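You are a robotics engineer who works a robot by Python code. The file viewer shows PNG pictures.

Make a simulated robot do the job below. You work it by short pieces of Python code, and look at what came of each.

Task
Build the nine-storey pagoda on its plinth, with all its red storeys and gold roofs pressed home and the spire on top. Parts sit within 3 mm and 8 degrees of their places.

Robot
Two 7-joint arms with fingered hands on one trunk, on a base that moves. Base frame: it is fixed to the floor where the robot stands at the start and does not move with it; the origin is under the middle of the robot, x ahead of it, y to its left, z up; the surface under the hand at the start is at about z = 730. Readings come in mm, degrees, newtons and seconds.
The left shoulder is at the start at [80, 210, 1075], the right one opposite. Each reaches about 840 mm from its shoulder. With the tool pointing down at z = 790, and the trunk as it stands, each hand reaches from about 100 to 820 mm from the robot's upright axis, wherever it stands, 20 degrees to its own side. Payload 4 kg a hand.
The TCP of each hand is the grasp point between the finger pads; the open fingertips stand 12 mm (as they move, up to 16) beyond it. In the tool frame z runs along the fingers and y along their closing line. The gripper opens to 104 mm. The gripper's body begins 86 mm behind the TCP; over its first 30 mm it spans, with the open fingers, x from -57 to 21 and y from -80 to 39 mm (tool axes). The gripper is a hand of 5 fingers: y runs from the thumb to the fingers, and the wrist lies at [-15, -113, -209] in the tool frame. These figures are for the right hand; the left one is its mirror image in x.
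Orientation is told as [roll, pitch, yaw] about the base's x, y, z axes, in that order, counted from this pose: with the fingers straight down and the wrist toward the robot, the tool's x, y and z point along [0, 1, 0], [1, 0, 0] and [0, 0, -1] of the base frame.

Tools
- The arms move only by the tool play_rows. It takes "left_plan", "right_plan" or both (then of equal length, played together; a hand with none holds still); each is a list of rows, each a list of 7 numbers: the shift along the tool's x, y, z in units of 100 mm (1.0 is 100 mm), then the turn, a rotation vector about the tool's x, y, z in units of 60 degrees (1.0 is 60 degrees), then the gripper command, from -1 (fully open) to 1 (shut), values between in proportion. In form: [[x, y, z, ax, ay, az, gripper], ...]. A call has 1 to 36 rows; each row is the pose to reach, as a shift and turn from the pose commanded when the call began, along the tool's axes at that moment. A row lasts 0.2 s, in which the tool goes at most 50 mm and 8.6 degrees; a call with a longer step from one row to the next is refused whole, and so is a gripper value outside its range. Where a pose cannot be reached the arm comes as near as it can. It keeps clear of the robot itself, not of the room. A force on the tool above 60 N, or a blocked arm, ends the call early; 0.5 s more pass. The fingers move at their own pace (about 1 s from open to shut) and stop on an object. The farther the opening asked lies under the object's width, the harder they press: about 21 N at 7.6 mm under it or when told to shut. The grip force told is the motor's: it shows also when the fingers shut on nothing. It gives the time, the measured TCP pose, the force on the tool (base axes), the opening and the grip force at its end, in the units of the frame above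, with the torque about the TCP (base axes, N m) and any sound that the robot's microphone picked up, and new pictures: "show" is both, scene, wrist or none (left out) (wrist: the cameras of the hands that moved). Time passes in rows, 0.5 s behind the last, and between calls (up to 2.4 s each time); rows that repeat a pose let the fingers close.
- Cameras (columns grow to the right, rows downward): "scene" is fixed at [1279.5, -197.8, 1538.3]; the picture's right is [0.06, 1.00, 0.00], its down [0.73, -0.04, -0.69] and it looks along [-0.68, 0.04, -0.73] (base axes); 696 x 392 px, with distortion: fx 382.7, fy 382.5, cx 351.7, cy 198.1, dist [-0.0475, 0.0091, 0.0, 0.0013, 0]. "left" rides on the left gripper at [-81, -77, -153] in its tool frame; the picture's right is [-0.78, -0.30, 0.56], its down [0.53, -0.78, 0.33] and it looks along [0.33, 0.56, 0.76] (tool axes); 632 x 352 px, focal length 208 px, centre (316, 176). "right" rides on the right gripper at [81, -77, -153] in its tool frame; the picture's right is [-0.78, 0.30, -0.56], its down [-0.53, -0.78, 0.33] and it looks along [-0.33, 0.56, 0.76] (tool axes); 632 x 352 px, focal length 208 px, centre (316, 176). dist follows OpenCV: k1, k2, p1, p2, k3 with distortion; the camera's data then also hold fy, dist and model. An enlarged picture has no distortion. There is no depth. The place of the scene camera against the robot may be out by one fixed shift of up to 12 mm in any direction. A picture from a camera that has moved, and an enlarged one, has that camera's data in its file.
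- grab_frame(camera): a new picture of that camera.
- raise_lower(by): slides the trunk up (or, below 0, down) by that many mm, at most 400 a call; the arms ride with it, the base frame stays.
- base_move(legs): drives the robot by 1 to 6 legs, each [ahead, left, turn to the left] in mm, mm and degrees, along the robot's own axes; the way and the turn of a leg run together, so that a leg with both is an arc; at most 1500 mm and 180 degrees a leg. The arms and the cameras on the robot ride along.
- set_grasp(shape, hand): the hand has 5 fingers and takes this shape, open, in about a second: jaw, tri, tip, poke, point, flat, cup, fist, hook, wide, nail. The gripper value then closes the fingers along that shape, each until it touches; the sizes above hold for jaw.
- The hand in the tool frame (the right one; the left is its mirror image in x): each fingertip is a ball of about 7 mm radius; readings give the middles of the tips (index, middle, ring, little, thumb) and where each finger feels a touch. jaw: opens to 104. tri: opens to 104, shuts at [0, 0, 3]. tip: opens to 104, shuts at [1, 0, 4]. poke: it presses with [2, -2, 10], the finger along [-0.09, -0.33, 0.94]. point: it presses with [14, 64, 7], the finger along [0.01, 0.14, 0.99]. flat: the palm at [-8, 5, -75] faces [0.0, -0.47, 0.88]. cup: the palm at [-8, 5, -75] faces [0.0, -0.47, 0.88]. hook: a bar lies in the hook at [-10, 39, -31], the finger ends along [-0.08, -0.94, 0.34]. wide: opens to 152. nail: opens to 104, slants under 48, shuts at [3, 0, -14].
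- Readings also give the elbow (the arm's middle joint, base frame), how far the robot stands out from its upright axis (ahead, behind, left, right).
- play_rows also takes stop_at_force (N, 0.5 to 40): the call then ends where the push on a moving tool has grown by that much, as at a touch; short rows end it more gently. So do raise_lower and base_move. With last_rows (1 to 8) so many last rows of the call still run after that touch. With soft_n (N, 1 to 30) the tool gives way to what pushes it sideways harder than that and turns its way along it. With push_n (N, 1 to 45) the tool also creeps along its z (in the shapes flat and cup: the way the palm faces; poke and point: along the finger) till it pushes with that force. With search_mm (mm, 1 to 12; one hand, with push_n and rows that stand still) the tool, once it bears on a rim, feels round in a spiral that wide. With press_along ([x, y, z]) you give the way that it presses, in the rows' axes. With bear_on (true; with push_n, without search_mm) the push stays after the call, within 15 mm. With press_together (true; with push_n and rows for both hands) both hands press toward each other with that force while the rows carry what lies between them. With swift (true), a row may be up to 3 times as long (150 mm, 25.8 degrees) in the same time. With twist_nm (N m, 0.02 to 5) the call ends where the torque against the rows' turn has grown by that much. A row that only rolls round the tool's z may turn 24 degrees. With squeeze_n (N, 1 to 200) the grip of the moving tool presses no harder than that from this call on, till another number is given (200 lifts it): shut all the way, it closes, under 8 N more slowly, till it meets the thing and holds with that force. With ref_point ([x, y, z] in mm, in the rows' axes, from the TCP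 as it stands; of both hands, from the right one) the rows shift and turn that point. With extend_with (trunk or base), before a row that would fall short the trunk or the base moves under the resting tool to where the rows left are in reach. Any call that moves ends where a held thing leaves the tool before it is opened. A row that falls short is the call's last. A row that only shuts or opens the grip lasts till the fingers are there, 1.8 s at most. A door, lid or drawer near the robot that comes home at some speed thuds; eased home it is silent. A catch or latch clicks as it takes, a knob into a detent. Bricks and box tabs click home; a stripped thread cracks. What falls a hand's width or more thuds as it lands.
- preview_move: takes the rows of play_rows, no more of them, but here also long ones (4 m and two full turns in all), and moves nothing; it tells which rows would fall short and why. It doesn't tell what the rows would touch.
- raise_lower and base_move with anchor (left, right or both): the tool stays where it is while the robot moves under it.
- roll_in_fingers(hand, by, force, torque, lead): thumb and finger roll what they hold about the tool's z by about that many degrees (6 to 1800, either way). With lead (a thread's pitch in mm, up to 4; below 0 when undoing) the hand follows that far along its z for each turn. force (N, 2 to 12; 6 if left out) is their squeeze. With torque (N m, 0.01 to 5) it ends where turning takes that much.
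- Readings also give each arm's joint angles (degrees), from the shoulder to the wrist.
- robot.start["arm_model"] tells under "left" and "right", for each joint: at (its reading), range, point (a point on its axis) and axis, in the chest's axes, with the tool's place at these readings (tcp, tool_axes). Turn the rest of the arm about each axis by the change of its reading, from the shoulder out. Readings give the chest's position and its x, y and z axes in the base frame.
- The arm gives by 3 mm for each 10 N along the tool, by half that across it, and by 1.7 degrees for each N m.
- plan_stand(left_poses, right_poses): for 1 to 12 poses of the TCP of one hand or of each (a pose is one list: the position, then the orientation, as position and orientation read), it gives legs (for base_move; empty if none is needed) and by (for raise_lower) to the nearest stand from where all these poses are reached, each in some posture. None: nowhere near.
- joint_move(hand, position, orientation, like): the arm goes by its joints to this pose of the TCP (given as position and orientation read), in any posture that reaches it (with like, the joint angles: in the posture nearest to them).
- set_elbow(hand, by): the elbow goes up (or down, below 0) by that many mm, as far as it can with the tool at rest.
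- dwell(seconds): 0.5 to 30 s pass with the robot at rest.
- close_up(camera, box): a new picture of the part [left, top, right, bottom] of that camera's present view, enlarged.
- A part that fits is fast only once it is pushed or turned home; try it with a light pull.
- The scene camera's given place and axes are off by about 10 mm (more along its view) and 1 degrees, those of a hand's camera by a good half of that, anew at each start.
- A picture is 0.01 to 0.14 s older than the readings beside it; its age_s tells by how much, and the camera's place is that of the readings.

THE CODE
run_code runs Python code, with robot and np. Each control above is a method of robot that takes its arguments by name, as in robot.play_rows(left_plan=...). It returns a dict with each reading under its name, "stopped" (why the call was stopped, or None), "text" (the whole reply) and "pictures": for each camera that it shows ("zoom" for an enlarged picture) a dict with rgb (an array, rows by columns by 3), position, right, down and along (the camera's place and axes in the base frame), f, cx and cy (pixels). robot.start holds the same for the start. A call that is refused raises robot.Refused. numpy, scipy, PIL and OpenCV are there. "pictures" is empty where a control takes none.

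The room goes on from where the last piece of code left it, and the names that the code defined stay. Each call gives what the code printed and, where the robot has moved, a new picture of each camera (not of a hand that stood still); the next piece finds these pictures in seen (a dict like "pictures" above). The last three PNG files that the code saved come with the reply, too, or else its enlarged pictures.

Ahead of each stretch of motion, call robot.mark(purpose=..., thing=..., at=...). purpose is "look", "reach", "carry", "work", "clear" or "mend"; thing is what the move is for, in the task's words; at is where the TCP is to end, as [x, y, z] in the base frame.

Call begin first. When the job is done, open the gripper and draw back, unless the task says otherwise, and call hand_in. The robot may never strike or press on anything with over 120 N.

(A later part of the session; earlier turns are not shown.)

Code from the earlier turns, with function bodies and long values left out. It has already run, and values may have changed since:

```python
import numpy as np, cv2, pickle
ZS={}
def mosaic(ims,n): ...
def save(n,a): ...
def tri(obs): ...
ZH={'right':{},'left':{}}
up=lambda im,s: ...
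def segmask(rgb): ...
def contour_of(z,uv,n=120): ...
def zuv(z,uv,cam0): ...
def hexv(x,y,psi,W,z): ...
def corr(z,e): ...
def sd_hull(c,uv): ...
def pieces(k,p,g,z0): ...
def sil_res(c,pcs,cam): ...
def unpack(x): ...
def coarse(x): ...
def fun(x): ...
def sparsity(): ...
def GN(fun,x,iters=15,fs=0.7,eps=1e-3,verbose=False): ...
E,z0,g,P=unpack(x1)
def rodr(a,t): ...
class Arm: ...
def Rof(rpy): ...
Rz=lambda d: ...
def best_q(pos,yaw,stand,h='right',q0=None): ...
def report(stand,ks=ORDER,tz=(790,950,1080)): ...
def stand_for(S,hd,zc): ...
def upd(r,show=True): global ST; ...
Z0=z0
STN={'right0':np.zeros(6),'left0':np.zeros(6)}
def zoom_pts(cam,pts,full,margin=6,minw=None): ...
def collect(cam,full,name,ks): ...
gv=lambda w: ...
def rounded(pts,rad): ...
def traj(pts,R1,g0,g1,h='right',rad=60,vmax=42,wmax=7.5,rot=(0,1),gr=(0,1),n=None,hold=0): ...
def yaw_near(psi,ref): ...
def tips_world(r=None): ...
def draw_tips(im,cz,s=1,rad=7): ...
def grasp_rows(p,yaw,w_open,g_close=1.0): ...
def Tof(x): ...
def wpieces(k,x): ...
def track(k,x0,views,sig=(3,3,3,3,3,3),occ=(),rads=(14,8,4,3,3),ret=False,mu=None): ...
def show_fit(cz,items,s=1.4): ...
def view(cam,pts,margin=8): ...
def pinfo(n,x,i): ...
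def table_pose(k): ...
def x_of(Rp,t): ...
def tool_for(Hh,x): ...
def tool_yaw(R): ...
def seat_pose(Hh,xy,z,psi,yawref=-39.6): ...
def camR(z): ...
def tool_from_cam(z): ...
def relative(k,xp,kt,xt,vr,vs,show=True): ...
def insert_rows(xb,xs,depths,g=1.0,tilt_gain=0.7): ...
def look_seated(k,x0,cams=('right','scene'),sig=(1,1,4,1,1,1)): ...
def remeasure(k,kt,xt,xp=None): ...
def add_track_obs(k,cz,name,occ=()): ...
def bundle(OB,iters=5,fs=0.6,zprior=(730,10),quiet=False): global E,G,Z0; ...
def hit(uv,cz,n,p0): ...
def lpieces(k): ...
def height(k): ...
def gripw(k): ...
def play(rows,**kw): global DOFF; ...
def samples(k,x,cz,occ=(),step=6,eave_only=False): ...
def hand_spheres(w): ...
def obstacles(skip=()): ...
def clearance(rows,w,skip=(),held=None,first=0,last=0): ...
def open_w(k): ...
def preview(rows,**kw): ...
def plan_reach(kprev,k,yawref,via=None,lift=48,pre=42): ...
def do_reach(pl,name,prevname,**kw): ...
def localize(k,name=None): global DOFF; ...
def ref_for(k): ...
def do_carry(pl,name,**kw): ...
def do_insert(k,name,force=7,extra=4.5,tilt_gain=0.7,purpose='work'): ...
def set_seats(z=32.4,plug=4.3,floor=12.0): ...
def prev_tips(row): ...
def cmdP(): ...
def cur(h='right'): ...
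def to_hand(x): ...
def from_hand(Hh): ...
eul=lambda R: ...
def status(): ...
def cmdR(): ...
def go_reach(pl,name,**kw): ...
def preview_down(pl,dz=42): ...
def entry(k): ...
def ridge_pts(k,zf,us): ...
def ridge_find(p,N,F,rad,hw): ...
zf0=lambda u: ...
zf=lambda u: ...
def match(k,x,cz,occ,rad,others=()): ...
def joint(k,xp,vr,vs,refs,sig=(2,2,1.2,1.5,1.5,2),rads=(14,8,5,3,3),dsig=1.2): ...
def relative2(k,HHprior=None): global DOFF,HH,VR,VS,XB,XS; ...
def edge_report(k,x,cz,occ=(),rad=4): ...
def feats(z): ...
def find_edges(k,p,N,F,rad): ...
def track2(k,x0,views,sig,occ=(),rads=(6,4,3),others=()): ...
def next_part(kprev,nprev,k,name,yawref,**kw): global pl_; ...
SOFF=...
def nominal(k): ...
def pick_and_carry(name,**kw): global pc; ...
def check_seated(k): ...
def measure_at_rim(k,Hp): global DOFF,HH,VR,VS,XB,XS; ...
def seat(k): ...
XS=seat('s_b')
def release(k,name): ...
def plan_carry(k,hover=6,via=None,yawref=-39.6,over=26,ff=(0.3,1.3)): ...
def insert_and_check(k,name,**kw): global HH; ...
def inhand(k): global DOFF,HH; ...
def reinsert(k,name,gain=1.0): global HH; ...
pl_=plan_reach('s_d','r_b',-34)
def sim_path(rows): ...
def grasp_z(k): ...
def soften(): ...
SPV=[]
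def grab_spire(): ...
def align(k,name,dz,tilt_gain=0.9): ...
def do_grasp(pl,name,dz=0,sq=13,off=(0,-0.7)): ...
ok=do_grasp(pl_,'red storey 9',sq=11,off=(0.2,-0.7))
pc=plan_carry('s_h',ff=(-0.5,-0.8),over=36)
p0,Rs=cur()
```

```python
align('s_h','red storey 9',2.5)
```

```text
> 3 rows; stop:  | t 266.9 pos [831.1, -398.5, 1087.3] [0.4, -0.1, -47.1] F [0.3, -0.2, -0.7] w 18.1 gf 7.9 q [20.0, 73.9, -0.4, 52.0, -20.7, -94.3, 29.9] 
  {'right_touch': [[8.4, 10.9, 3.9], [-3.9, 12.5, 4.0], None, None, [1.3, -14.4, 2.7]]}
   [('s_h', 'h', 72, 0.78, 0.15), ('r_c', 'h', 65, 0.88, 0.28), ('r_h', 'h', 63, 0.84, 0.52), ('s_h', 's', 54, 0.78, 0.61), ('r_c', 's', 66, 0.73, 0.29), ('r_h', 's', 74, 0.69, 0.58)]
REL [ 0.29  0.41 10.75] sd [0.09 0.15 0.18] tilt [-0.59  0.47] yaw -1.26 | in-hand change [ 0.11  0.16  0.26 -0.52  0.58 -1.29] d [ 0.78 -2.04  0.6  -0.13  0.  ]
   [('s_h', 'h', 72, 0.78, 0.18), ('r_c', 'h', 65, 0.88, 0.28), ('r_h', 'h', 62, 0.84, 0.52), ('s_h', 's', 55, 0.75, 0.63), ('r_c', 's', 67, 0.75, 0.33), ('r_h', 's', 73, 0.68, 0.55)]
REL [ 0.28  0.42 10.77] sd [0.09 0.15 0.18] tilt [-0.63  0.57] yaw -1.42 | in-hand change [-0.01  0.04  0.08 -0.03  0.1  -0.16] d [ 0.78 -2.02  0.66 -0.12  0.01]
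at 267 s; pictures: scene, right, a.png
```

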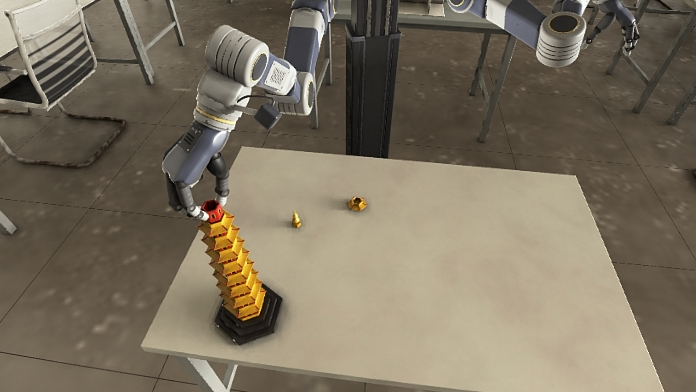

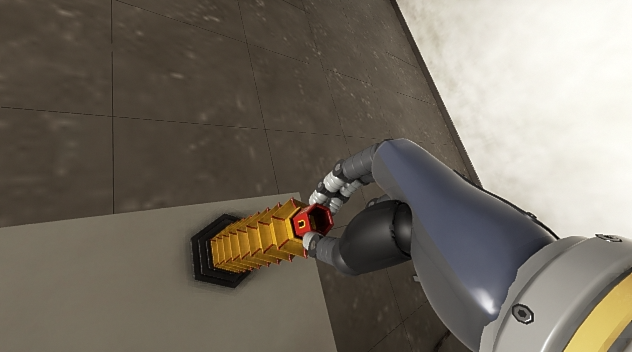

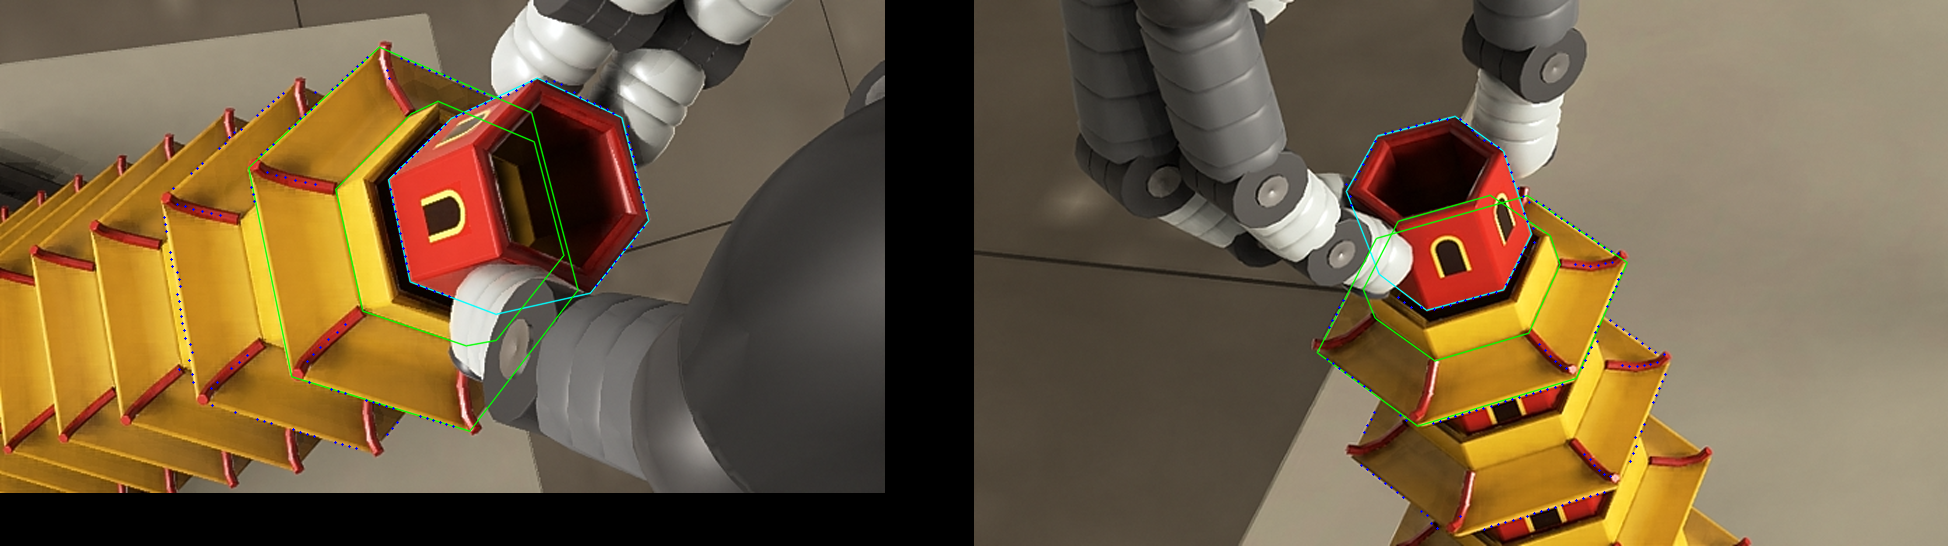

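```python
soften(); ok=insert_and_check('s_h','red storey 9'); print(ok)
```

```text
> 11 rows; stop:  | t 269.3 pos [832.8, -398.1, 1074.0] [1.2, -0.4, -45.8] F [0.4, 0.0, 8.0] w 19.4 gf 11.4 q [20.2, 71.4, 0.0, 53.8, -19.9, -92.5, 29.1] 
  {'right_touch': [[7.7, 11.2, 4.1], [-4.7, 12.1, 3.6], None, None, [0.0, -14.1, 2.8]], 'heard': 'snap'}
gap was 10.8 went down about 13.4 HEARD snap
   [('s_h', 'h', 39, 0.77, 0.49), ('r_c', 'h', 46, 0.85, 0.34), ('r_h', 'h', 73, 0.67, 0.59), ('s_h', 's', 31, 0.94, 0.39), ('r_c', 's', 65, 0.72, 0.48), ('r_h', 's', 68, 0.6, 0.4)]
REL [ 0.32 -0.16  0.1 ] sd [0.18 0.2  0.2 ] tilt [-0.38 -0.09] yaw 0.38 | in-hand change [ 0.01 -0.99  1.09  0.12  0.13  0.52] d [ 0.9  -1.15 -1.18  0.07 -0.13]
HOME; offset from nominal [ 0.11 -0.35  2.2   0.    0.    1.06]
True
at 269 s; pictures: scene, right, a.png
```

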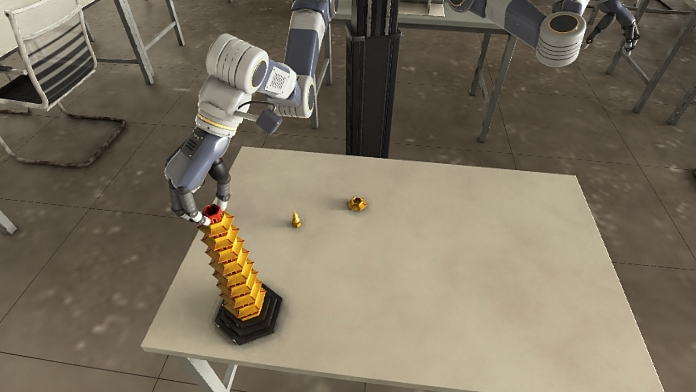

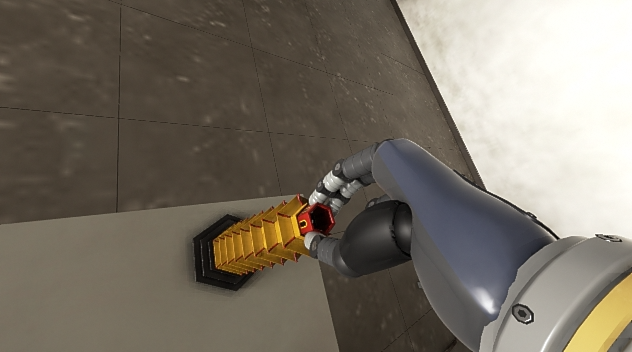

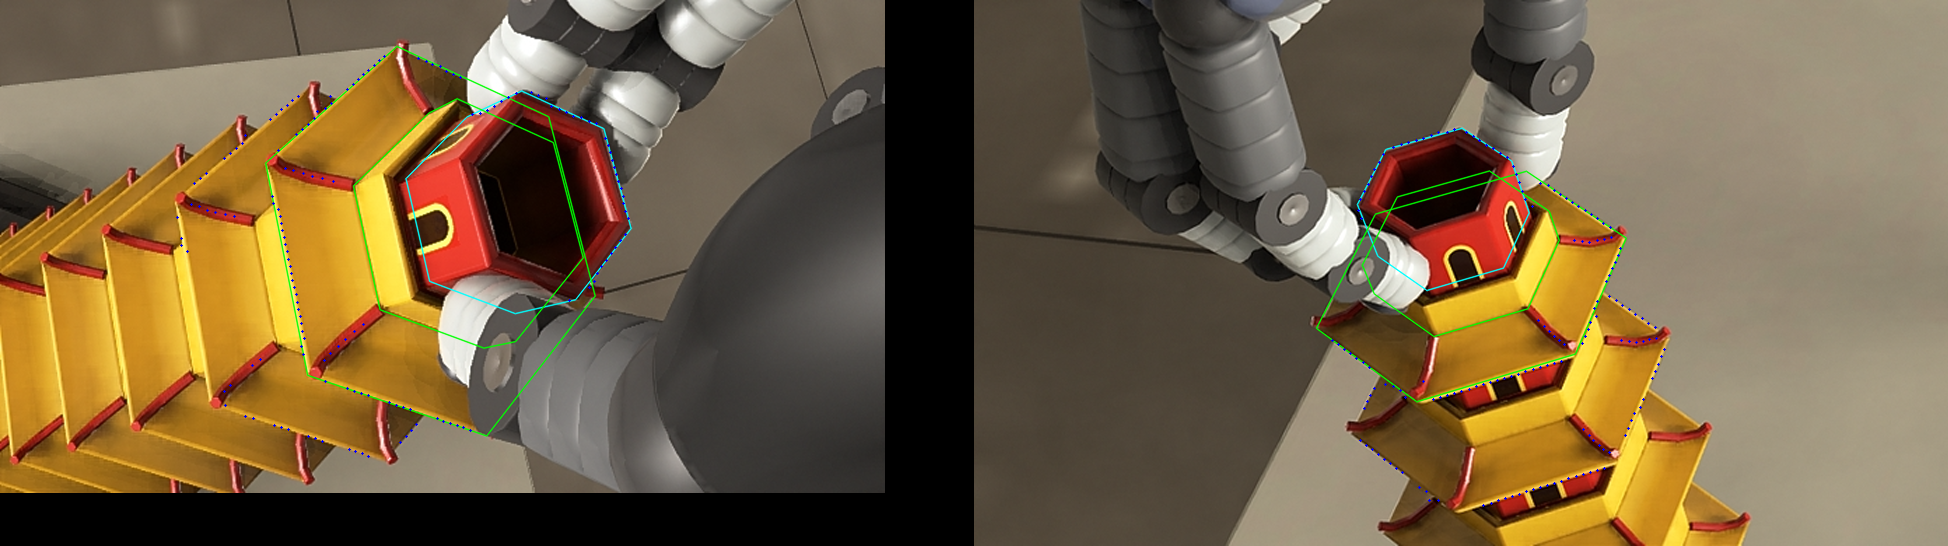

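```python
ok=next_part('s_h','red storey 9','r_d','gold roof 9',-13,lift=46)
print(ok, SOFF['s_h'])
```

```text
> 1 rows; stop:  | t 270.0 pos [833.1, -398.5, 1073.5] [0.9, -0.1, -45.9] F [-0.3, -0.4, -0.7] w 24.1 gf 0.1 q [20.2, 71.7, 0.0, 53.5, -19.9, -92.9, 28.9] 
  {}
r_d yaw -13.5 rows 17 clear [('s_h', (26, 2.5, 0)), ('r_d', (33, 17.0, 0)), ('r_h', (42, 2.5, 0))] every row is in reach
> 17 rows; stop:  | t 274.2 pos [502.1, -133.7, 796.5] [-0.1, 0.0, -13.5] F [0.4, -0.7, -0.1] w 44.4 gf 0.0 q [-15.7, -15.3, -8.9, 117.0, -29.4, -76.2, 47.6] 
  {}
on table r_d [ 0.71  0.64  0.65 -0.01  0.02  0.02] n [103] inl 0.97 med 0.16 sd [0.1  0.16 0.35 0.1  0.1  0.29]
seated s_h [-0.1  -0.23  2.33 -0.07 -0.08  1.1 ] n [34] inl 0.82 med 0.3 sd [0.16 0.13 0.18 0.28 0.29 0.56]
at [ 502.9 -133.3  796.9] aim [ 504.7 -134.5  795.3]
elbow [145.6, -282.9, 924.4]
True [-0.10080906 -0.23358489  2.33390016 -0.0694629  -0.08367782  1.10331998]
at 274 s; pictures: scene, right, b.png
```

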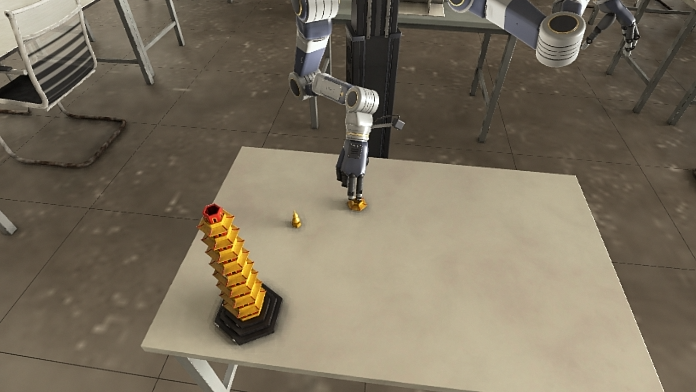

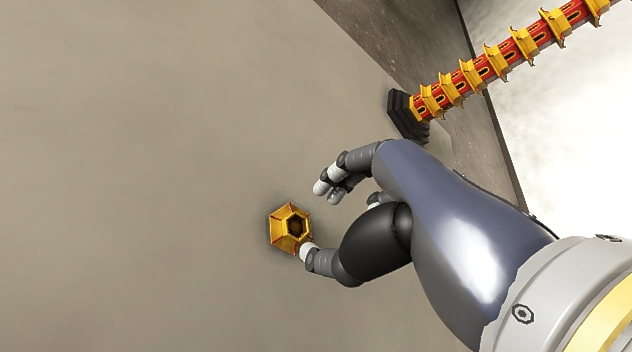

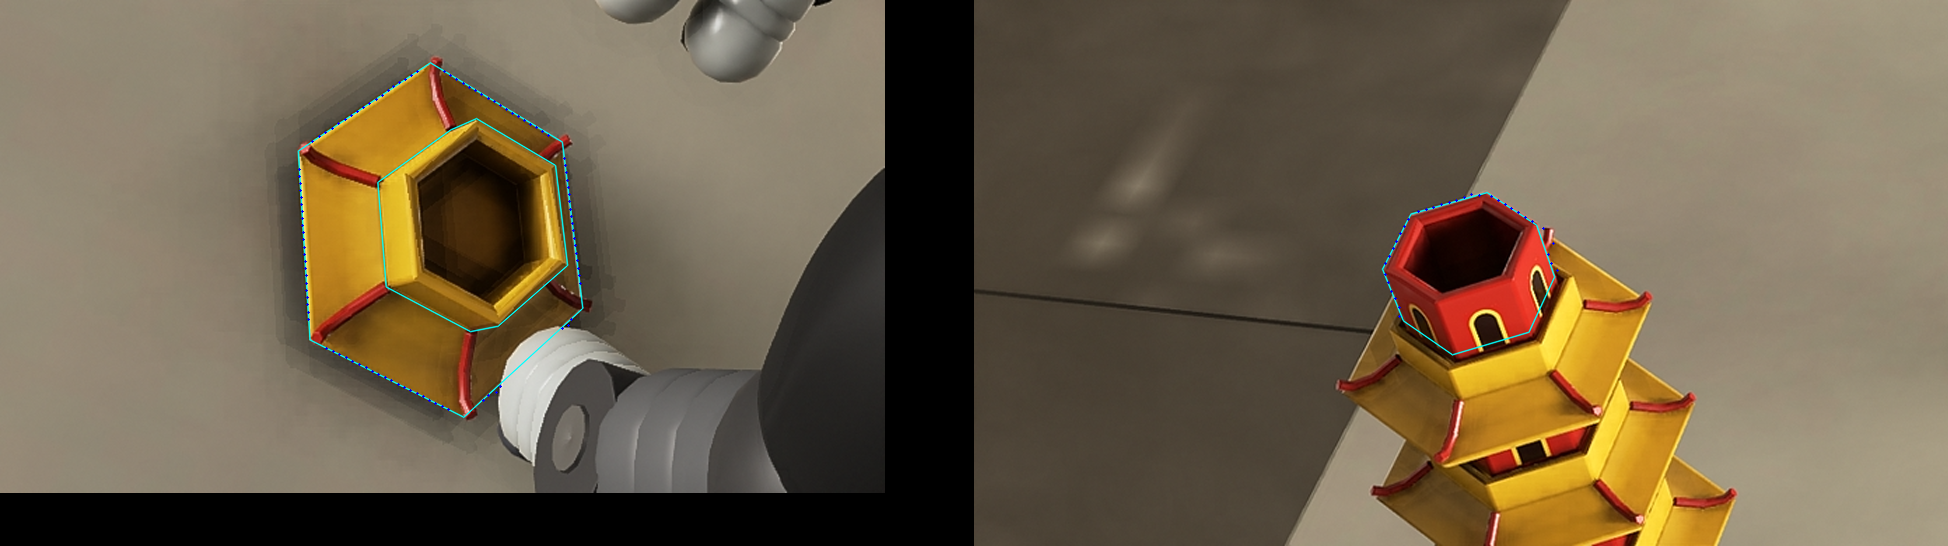

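```python
ok=do_grasp(pl_,'gold roof 9',sq=12,off=(0.4,-0.7)); print(ok)
pc=plan_carry('r_d',ff=(-0.5,-0.8),over=36)
p0,Rs=cur()
print(np.array([p0+Rs@np.array(a[:3])*100 for a in pc['rows']]).round(0))
```

```text
> 6 rows; stop:  | t 277.8 pos [507.0, -136.0, 752.8] [0.0, -0.1, -13.5] F [0.2, 0.6, 3.2] w 21.4 gf 12.0 q [-15.1, -16.7, -7.9, 109.4, -30.2, -67.6, 50.9] 
  {'left_mean force': [0.03, 0.15, -0.03], 'right_mean force': [-0.21, 0.14, 0.83], 'right_touch': [[7.8, 11.4, 3.9], [-8.5, 11.9, 2.8], None, None, [0.1, -15.3, 2.6]]}
  tips [[8.6, 16.4, 3.4], [-9.3, 17.2, 2.2], [-1.0, -21.2, 3.3]] touch [[7.8, 11.4, 3.9], [-8.5, 11.9, 2.8], None, None, [0.1, -15.3, 2.6]]
hand  [ 0.56 -0.49 -0.87 -0.05  0.04  3.83] n [58] inl 1.0 med 0.06 sd [0.21 0.28 0.68 0.29 0.3  0.27]
scene [ 0.09 -0.89 -0.    0.05  0.02  3.09] n [29] inl 0.93 med 0.27 sd [0.39 0.23 0.3  0.29 0.3  0.86]
in hand [-0.64 -1.99 22.64] d [ 0.46  0.4  -0.86]
True
r_d rows 18 clear [('s_h', (42, 15.5, 17)), ('r_h', (59, 15.5, 19)), ('s_a', (75, 15.5, 19))] every row is in reach
[[ 507. -135.  764.]
 [ 507. -135.  787.]
 [ 513. -140.  821.]
 [ 530. -153.  857.]
 [ 552. -172.  887.]
 [ 575. -190.  917.]
 [ 598. -208.  947.]
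 [ 621. -227.  977.]
 [ 644. -245. 1007.]
 [ 667. -264. 1037.]
 [ 690. -282. 1067.]
 [ 714. -301. 1096.]
 [ 740. -322. 1122.]
 [ 769. -345. 1139.]
 [ 802. -371. 1144.]
 [ 829. -393. 1139.]
 [ 835. -398. 1118.]
 [ 835. -398. 1108.]]
at 278 s; pictures: scene, right, a.png
```

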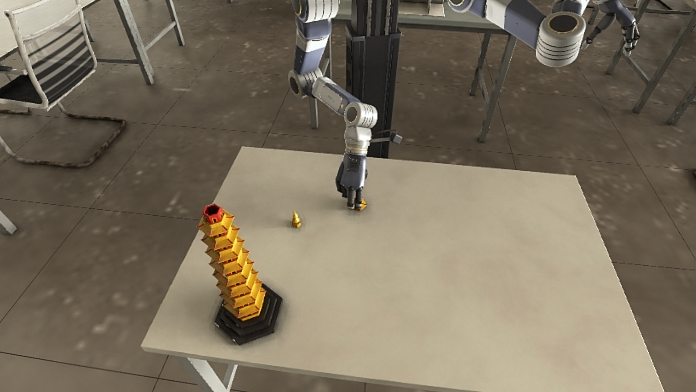

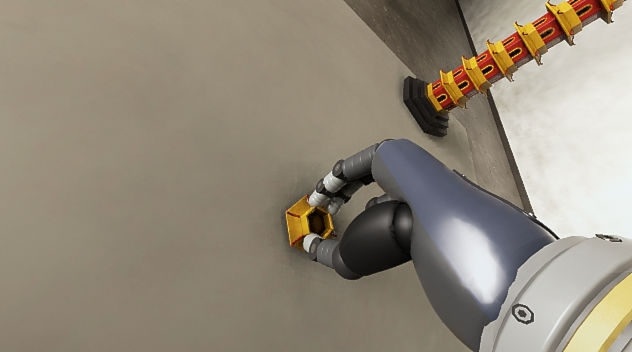

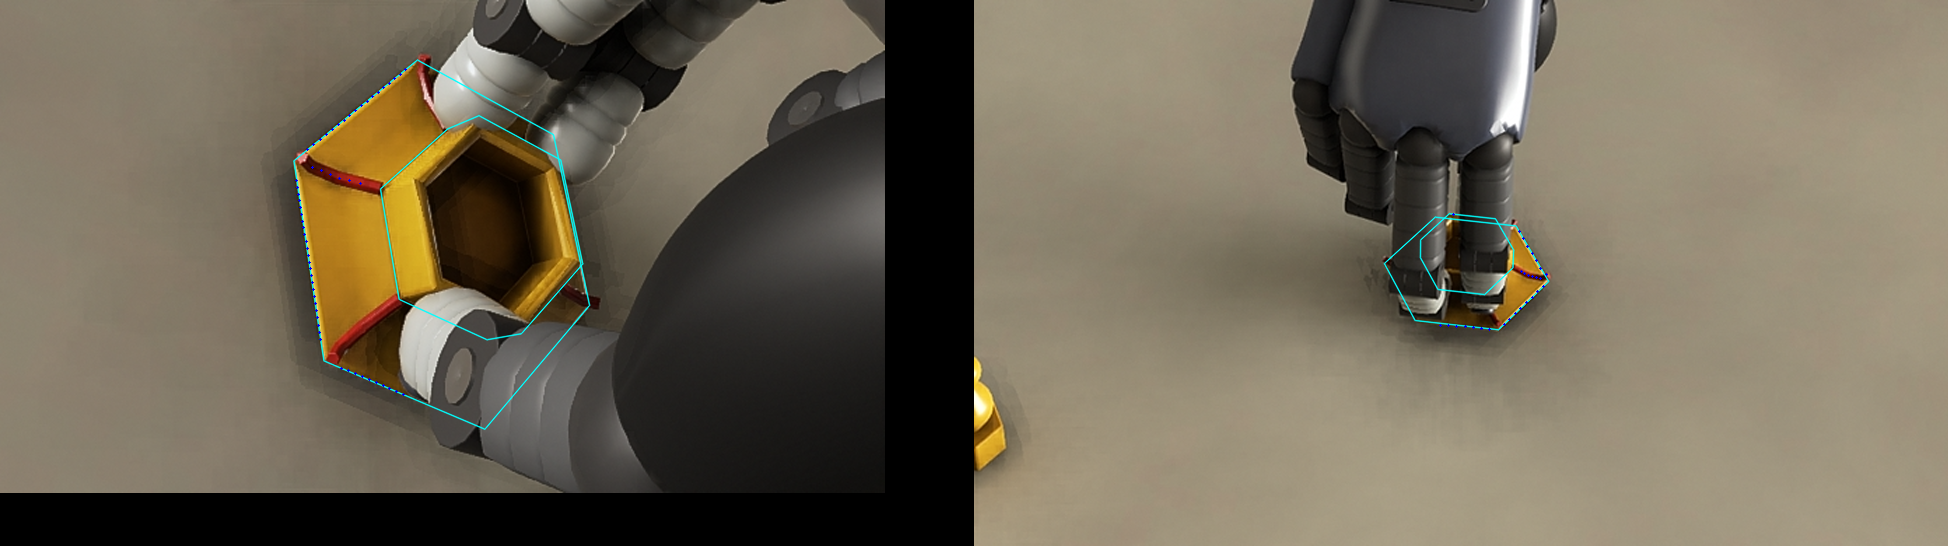

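```python
if pc['ok']: do_carry(pc,'gold roof 9'); relative2('r_d'); relative2('r_d')
```

```text
> 18 rows; stop:  | t 282.7 pos [834.6, -398.5, 1106.1] [-0.1, -0.2, -42.3] F [-0.2, -0.4, 0.4] w 20.5 gf 12.1 q [16.3, 76.6, 9.7, 51.3, -27.4, -92.6, 20.7] 
  {'right_touch': [[7.9, 11.1, 3.6], [-7.3, 12.1, 3.6], None, None, [0.0, -16.0, 2.4]]}
   [('r_d', 'h', 49, 0.94, 0.2), ('r_c', 'h', 55, 0.8, 0.45), ('r_h', 'h', 65, 0.78, 0.37), ('r_d', 's', 61, 0.9, 0.43), ('r_c', 's', 52, 0.79, 0.51), ('r_h', 's', 73, 0.66, 0.3)]
REL [ 0.26 -1.34  8.71] sd [0.12 0.15 0.2 ] tilt [-0.89  2.14] yaw 1.24 | in-hand change [ 0.35  0.2  -0.16 -0.71  2.23  1.2 ] d [ 0.71  0.83 -0.56 -0.06  0.02]
   [('r_d', 'h', 49, 0.92, 0.22), ('r_c', 'h', 55, 0.8, 0.4), ('r_h', 'h', 66, 0.76, 0.4), ('r_d', 's', 61, 0.9, 0.26), ('r_c', 's', 51, 0.76, 0.31), ('r_h', 's', 73, 0.66, 0.26)]
REL [ 0.25 -1.4   8.79] sd [0.12 0.15 0.19] tilt [-1.21  2.4 ] yaw 1.26 | in-hand change [-0.01 -0.1   0.01 -0.32  0.26  0.02] d [ 0.72  0.79 -0.64 -0.06  0.02]
   [('r_d', 'h', 49, 0.84, 0.21), ('r_c', 'h', 55, 0.82, 0.41), ('r_h', 'h', 66, 0.76, 0.42), ('r_d', 's', 61, 0.9, 0.24), ('r_c', 's', 51, 0.8, 0.31), ('r_h', 's', 73, 0.66, 0.25)]
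REL [ 0.25 -1.44  8.79] sd [0.12 0.15 0.19] tilt [-1.33  2.42] yaw 1.31 | in-hand change [ 0.   -0.04 -0.   -0.13  0.02  0.05] d [ 0.72  0.79 -0.64 -0.06  0.02]
at 283 s; pictures: scene, right, a.png
```

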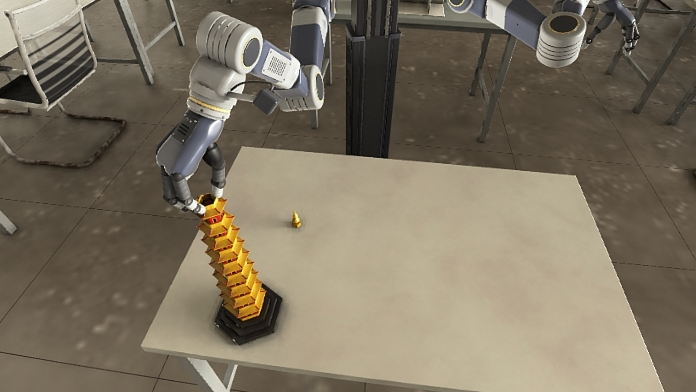

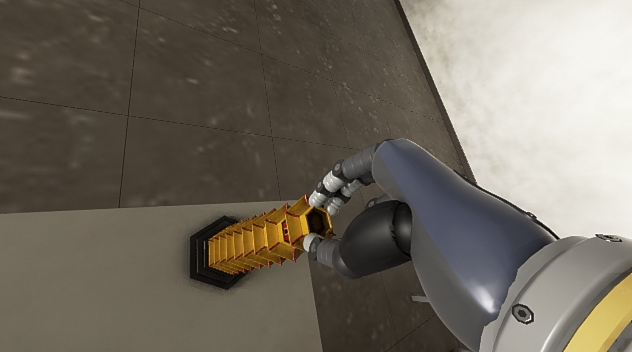

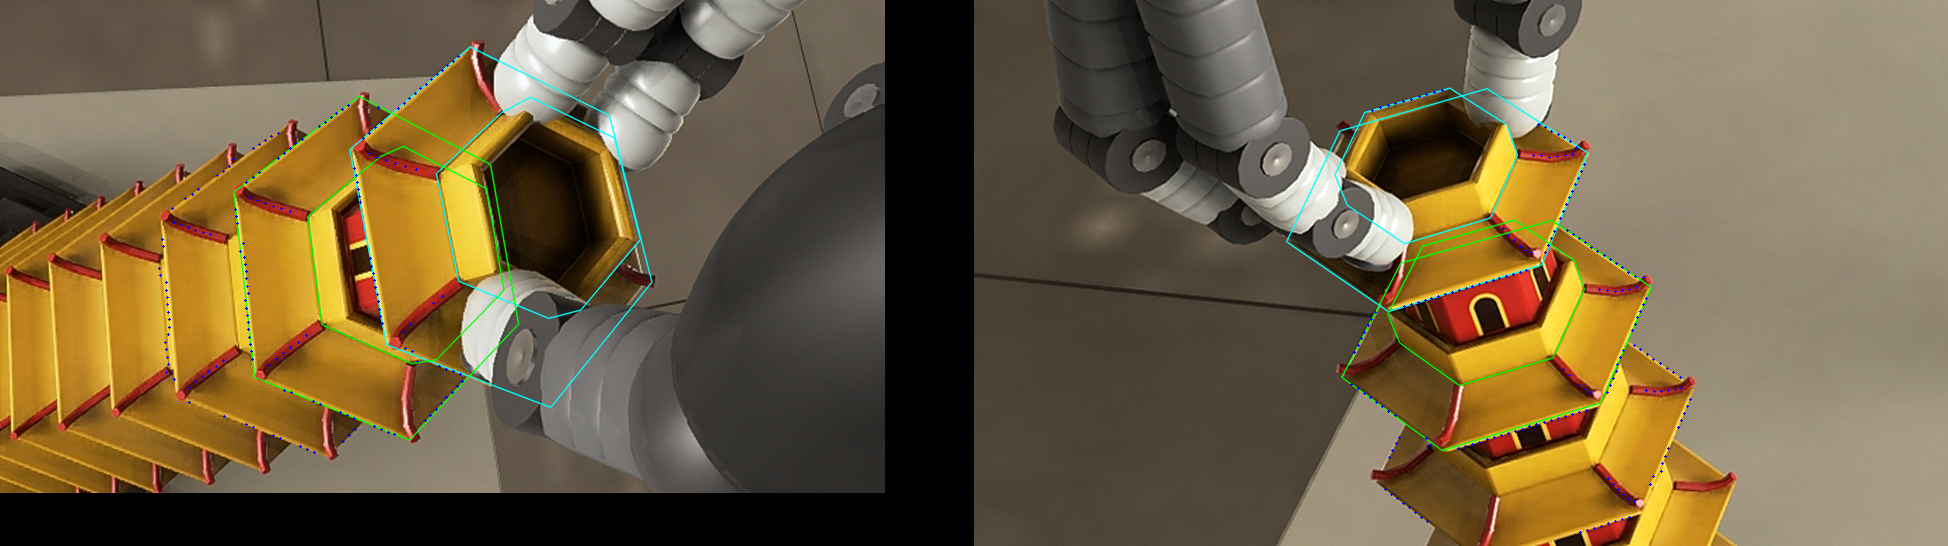

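```python
soften(); align('r_d','gold roof 9',1.8)
e=XB-XS
if np.linalg.norm(e[:2])<1.0 and np.linalg.norm(XB[3:5])<1.6:
    soften(); ok=insert_and_check('r_d','gold roof 9'); print(ok)
```

```text
> 3 rows; stop:  | t 283.4 pos [833.4, -397.0, 1103.2] [2.0, -0.9, -43.6] F [-0.1, -0.3, -0.7] w 21.8 gf 8.7 q [16.0, 75.2, 10.5, 53.9, -27.2, -92.5, 22.1] 
  {'right_touch': [[8.8, 10.8, 4.1], [-5.8, 11.1, 3.9], None, None, [-0.5, -15.5, 3.1]]}
   [('r_d', 'h', 55, 0.91, 0.28), ('r_c', 'h', 41, 0.88, 0.42), ('r_h', 'h', 65, 0.95, 0.23), ('r_d', 's', 61, 0.87, 0.24), ('r_c', 's', 47, 0.72, 0.22), ('r_h', 's', 74, 0.66, 0.34)]
REL [-0.96  1.04  7.87] sd [0.12 0.16 0.17] tilt [1.7  0.47] yaw -0.17 | in-hand change [-0.37  1.17  0.05  1.81 -0.08 -0.08] d [-0.82  0.27 -0.14 -0.03  0.1 ]
   [('r_d', 'h', 57, 0.91, 0.27), ('r_c', 'h', 41, 0.93, 0.43), ('r_h', 'h', 65, 0.97, 0.25), ('r_d', 's', 61, 0.85, 0.25), ('r_c', 's', 47, 0.72, 0.23), ('r_h', 's', 74, 0.66, 0.36)]
REL [-0.99  1.17  7.84] sd [0.12 0.16 0.17] tilt [2.13 0.49] yaw -0.34 | in-hand change [-0.04  0.15 -0.01  0.43  0.02 -0.17] d [-0.83  0.29 -0.13 -0.03  0.1 ]
at 283 s; pictures: scene, a.png
```

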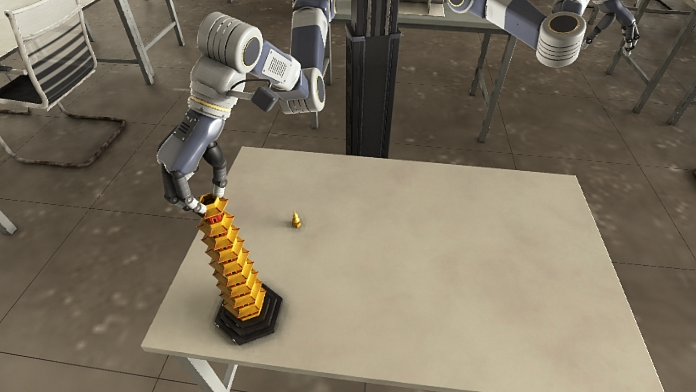

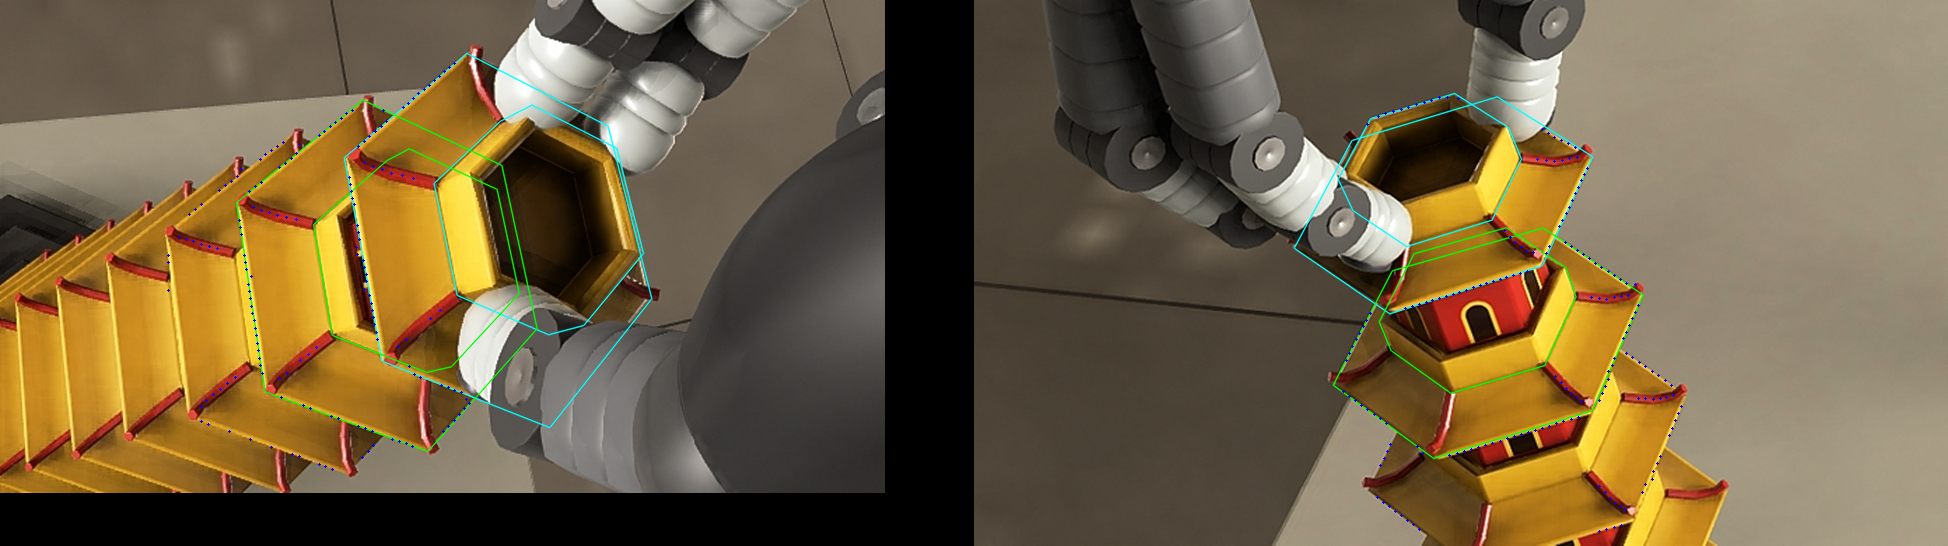

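```python
relative2('r_d')
XB[:2]=XS[:2]+(XB-XS)[:2]*0.62
ok=insert_and_check('r_d','gold roof 9',tilt_gain=0.55); print(ok)
```

```text
[('r_d', 'h', 57, 0.88, 0.26), ('r_c', 'h', 41, 0.93, 0.45), ('r_h', 'h', 65, 0.92, 0.21), ('r_d', 's', 61, 0.85, 0.22), ('r_c', 's', 47, 0.7, 0.24), ('r_h', 's', 74, 0.66, 0.36)]
REL [-0.99  1.17  7.83] sd [0.11 0.15 0.17] tilt [2.14 0.49] yaw -0.3 | in-hand change [-0.01 -0.01 -0.    0.01 -0.    0.04] d [-0.84  0.28 -0.13 -0.02  0.09]
> 9 rows; stop: stopped in row 9 (right hand): the force on the tool changed by as much as was asked; the  | t 285.8 pos [834.8, -398.4, 1095.9] [1.9, -1.9, -43.6] F [0.3, 0.7, 2.6] w 20.8 gf 12.0 q [15.9, 73.4, 10.1, 55.1, -27.4, -91.2, 22.4] 
  {'right_touch': [[10.1, 10.7, 3.4], [-6.0, 12.7, 3.8], None, None, [1.2, -16.1, 3.1]], 'heard': 'snap'}
gap was 7.8 went down about 8.5 HEARD snap
   [('r_d', 'h', 52, 0.6, 0.42), ('r_c', 'h', 54, 0.69, 0.34), ('r_h', 'h', 60, 0.65, 0.75), ('r_d', 's', 56, 0.91, 0.31), ('r_c', 's', 56, 0.71, 0.8), ('r_h', 's', 69, 0.61, 0.79)]
REL [-0.34 -0.03  0.05] sd [0.13 0.18 0.21] tilt [0.09 1.82] yaw -0.12 | in-hand change [ 0.04 -0.74  0.56 -1.21  2.02  0.07] d [ 0.87 -0.55  0.57  0.39 -0.44]
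HOME; offset from nominal [-0.44 -0.27  2.38  0.    0.    0.98]
True
at 286 s; pictures: scene, right, a.png
```

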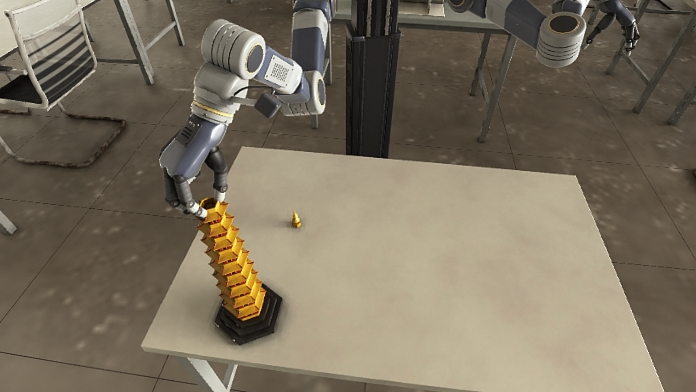

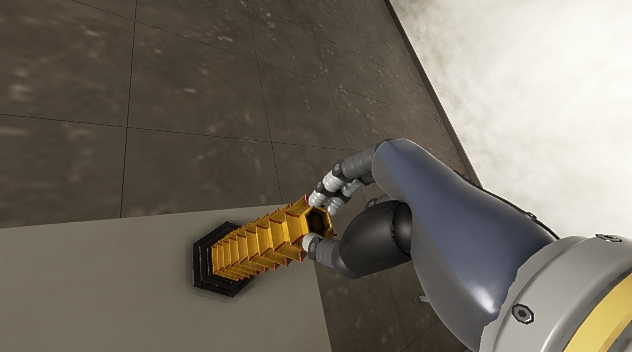

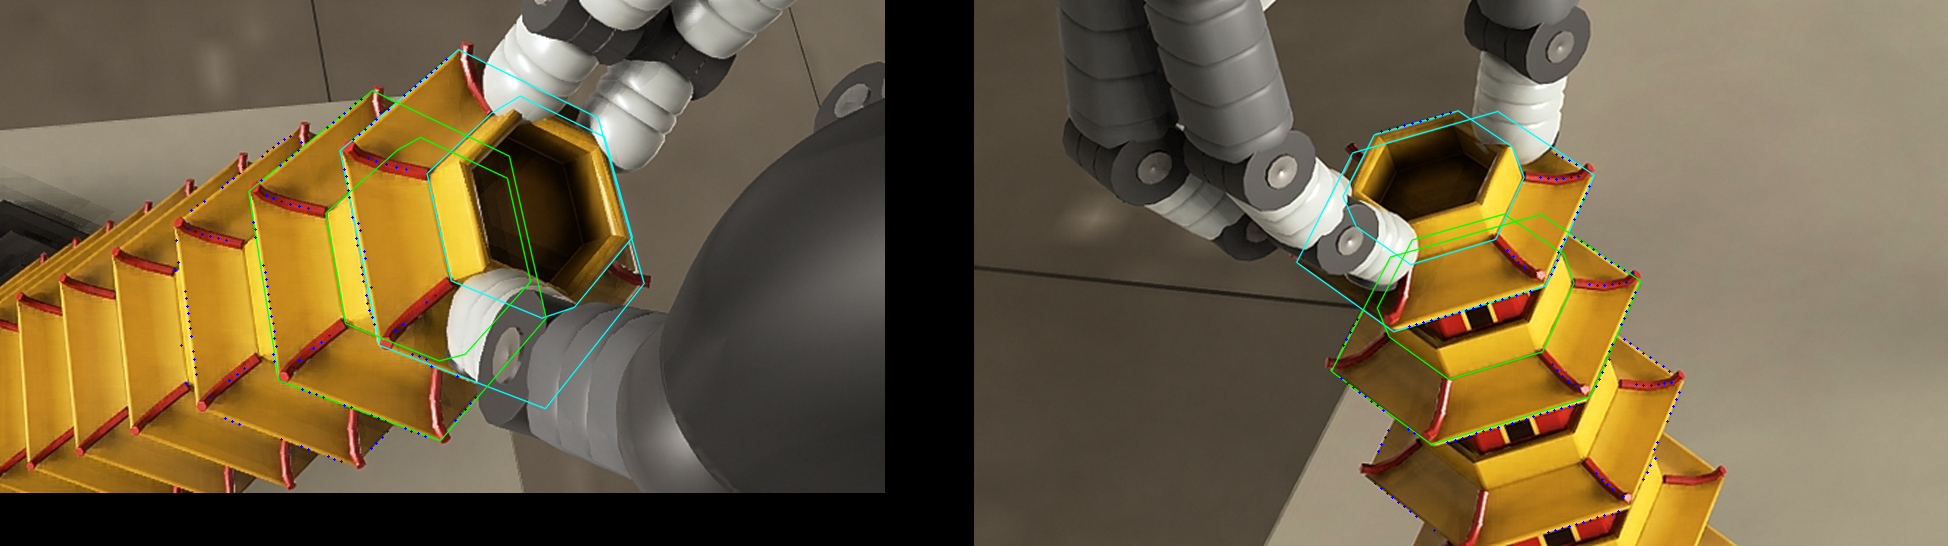

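```python
pts=np.vstack([hexv(569,-304,0,26,Z0+z) for z in (0,66)])
VSP=view('scene',pts,margin=5)
print(VSP['rgb'].shape,VSP['f'])
ims=[up(VSP['rgb'],2)]+[up(v['rgb'],2) for v in SPV]
save('a.png',mosaic(ims,2))
ims=[up(ZH[c]['spire']['rgb'],2) for c in ('right','left') if 'spire' in ZH[c]]+[up(ZS['spire']['rgb'],2)]
save('b.png',mosaic(ims,2))
for v in SPV: print(v['position'],v['f'],v['rgb'].shape)
for c in ('right','left'): print(c,ZH[c]['spire']['position'],ZH[c]['spire']['f'])
print(STN.keys())
```

```text
(390, 696, 3) 2244.2
[ 519.74290157 -291.94998689  947.8792545 ] 990.5 (352, 632, 3)
[ 328.29472764 -336.05362414  946.69032296] 582.3 (352, 632, 3)
right [ 366.9 -310.9 1195.3] 1242.8
left [ 510.6  -91.8 1215.8] 1242.8
dict_keys(['right0', 'left0', 'right1', 'left1', 'right2', 'right3', 'right4', 'pre_r_f', 'pre_s_g', 'pre_r_a', 'pre_s_b', 'pre_r_e', 'pre_s_e', 'pre_r_g', 'pre_r_i', 'pre_s_d', 'pre_r_b', 'pre_s_c', 'pre_r_c', 'pre_s_a', 'pre_r_h', 'pre_s_h', 'pre_r_d'])
at 286 s; pictures: none, as the robot has not moved
```

View a.png

```text
The path a.png is not an absolute path, it should start with `/`. Maybe you meant /a.png?
```

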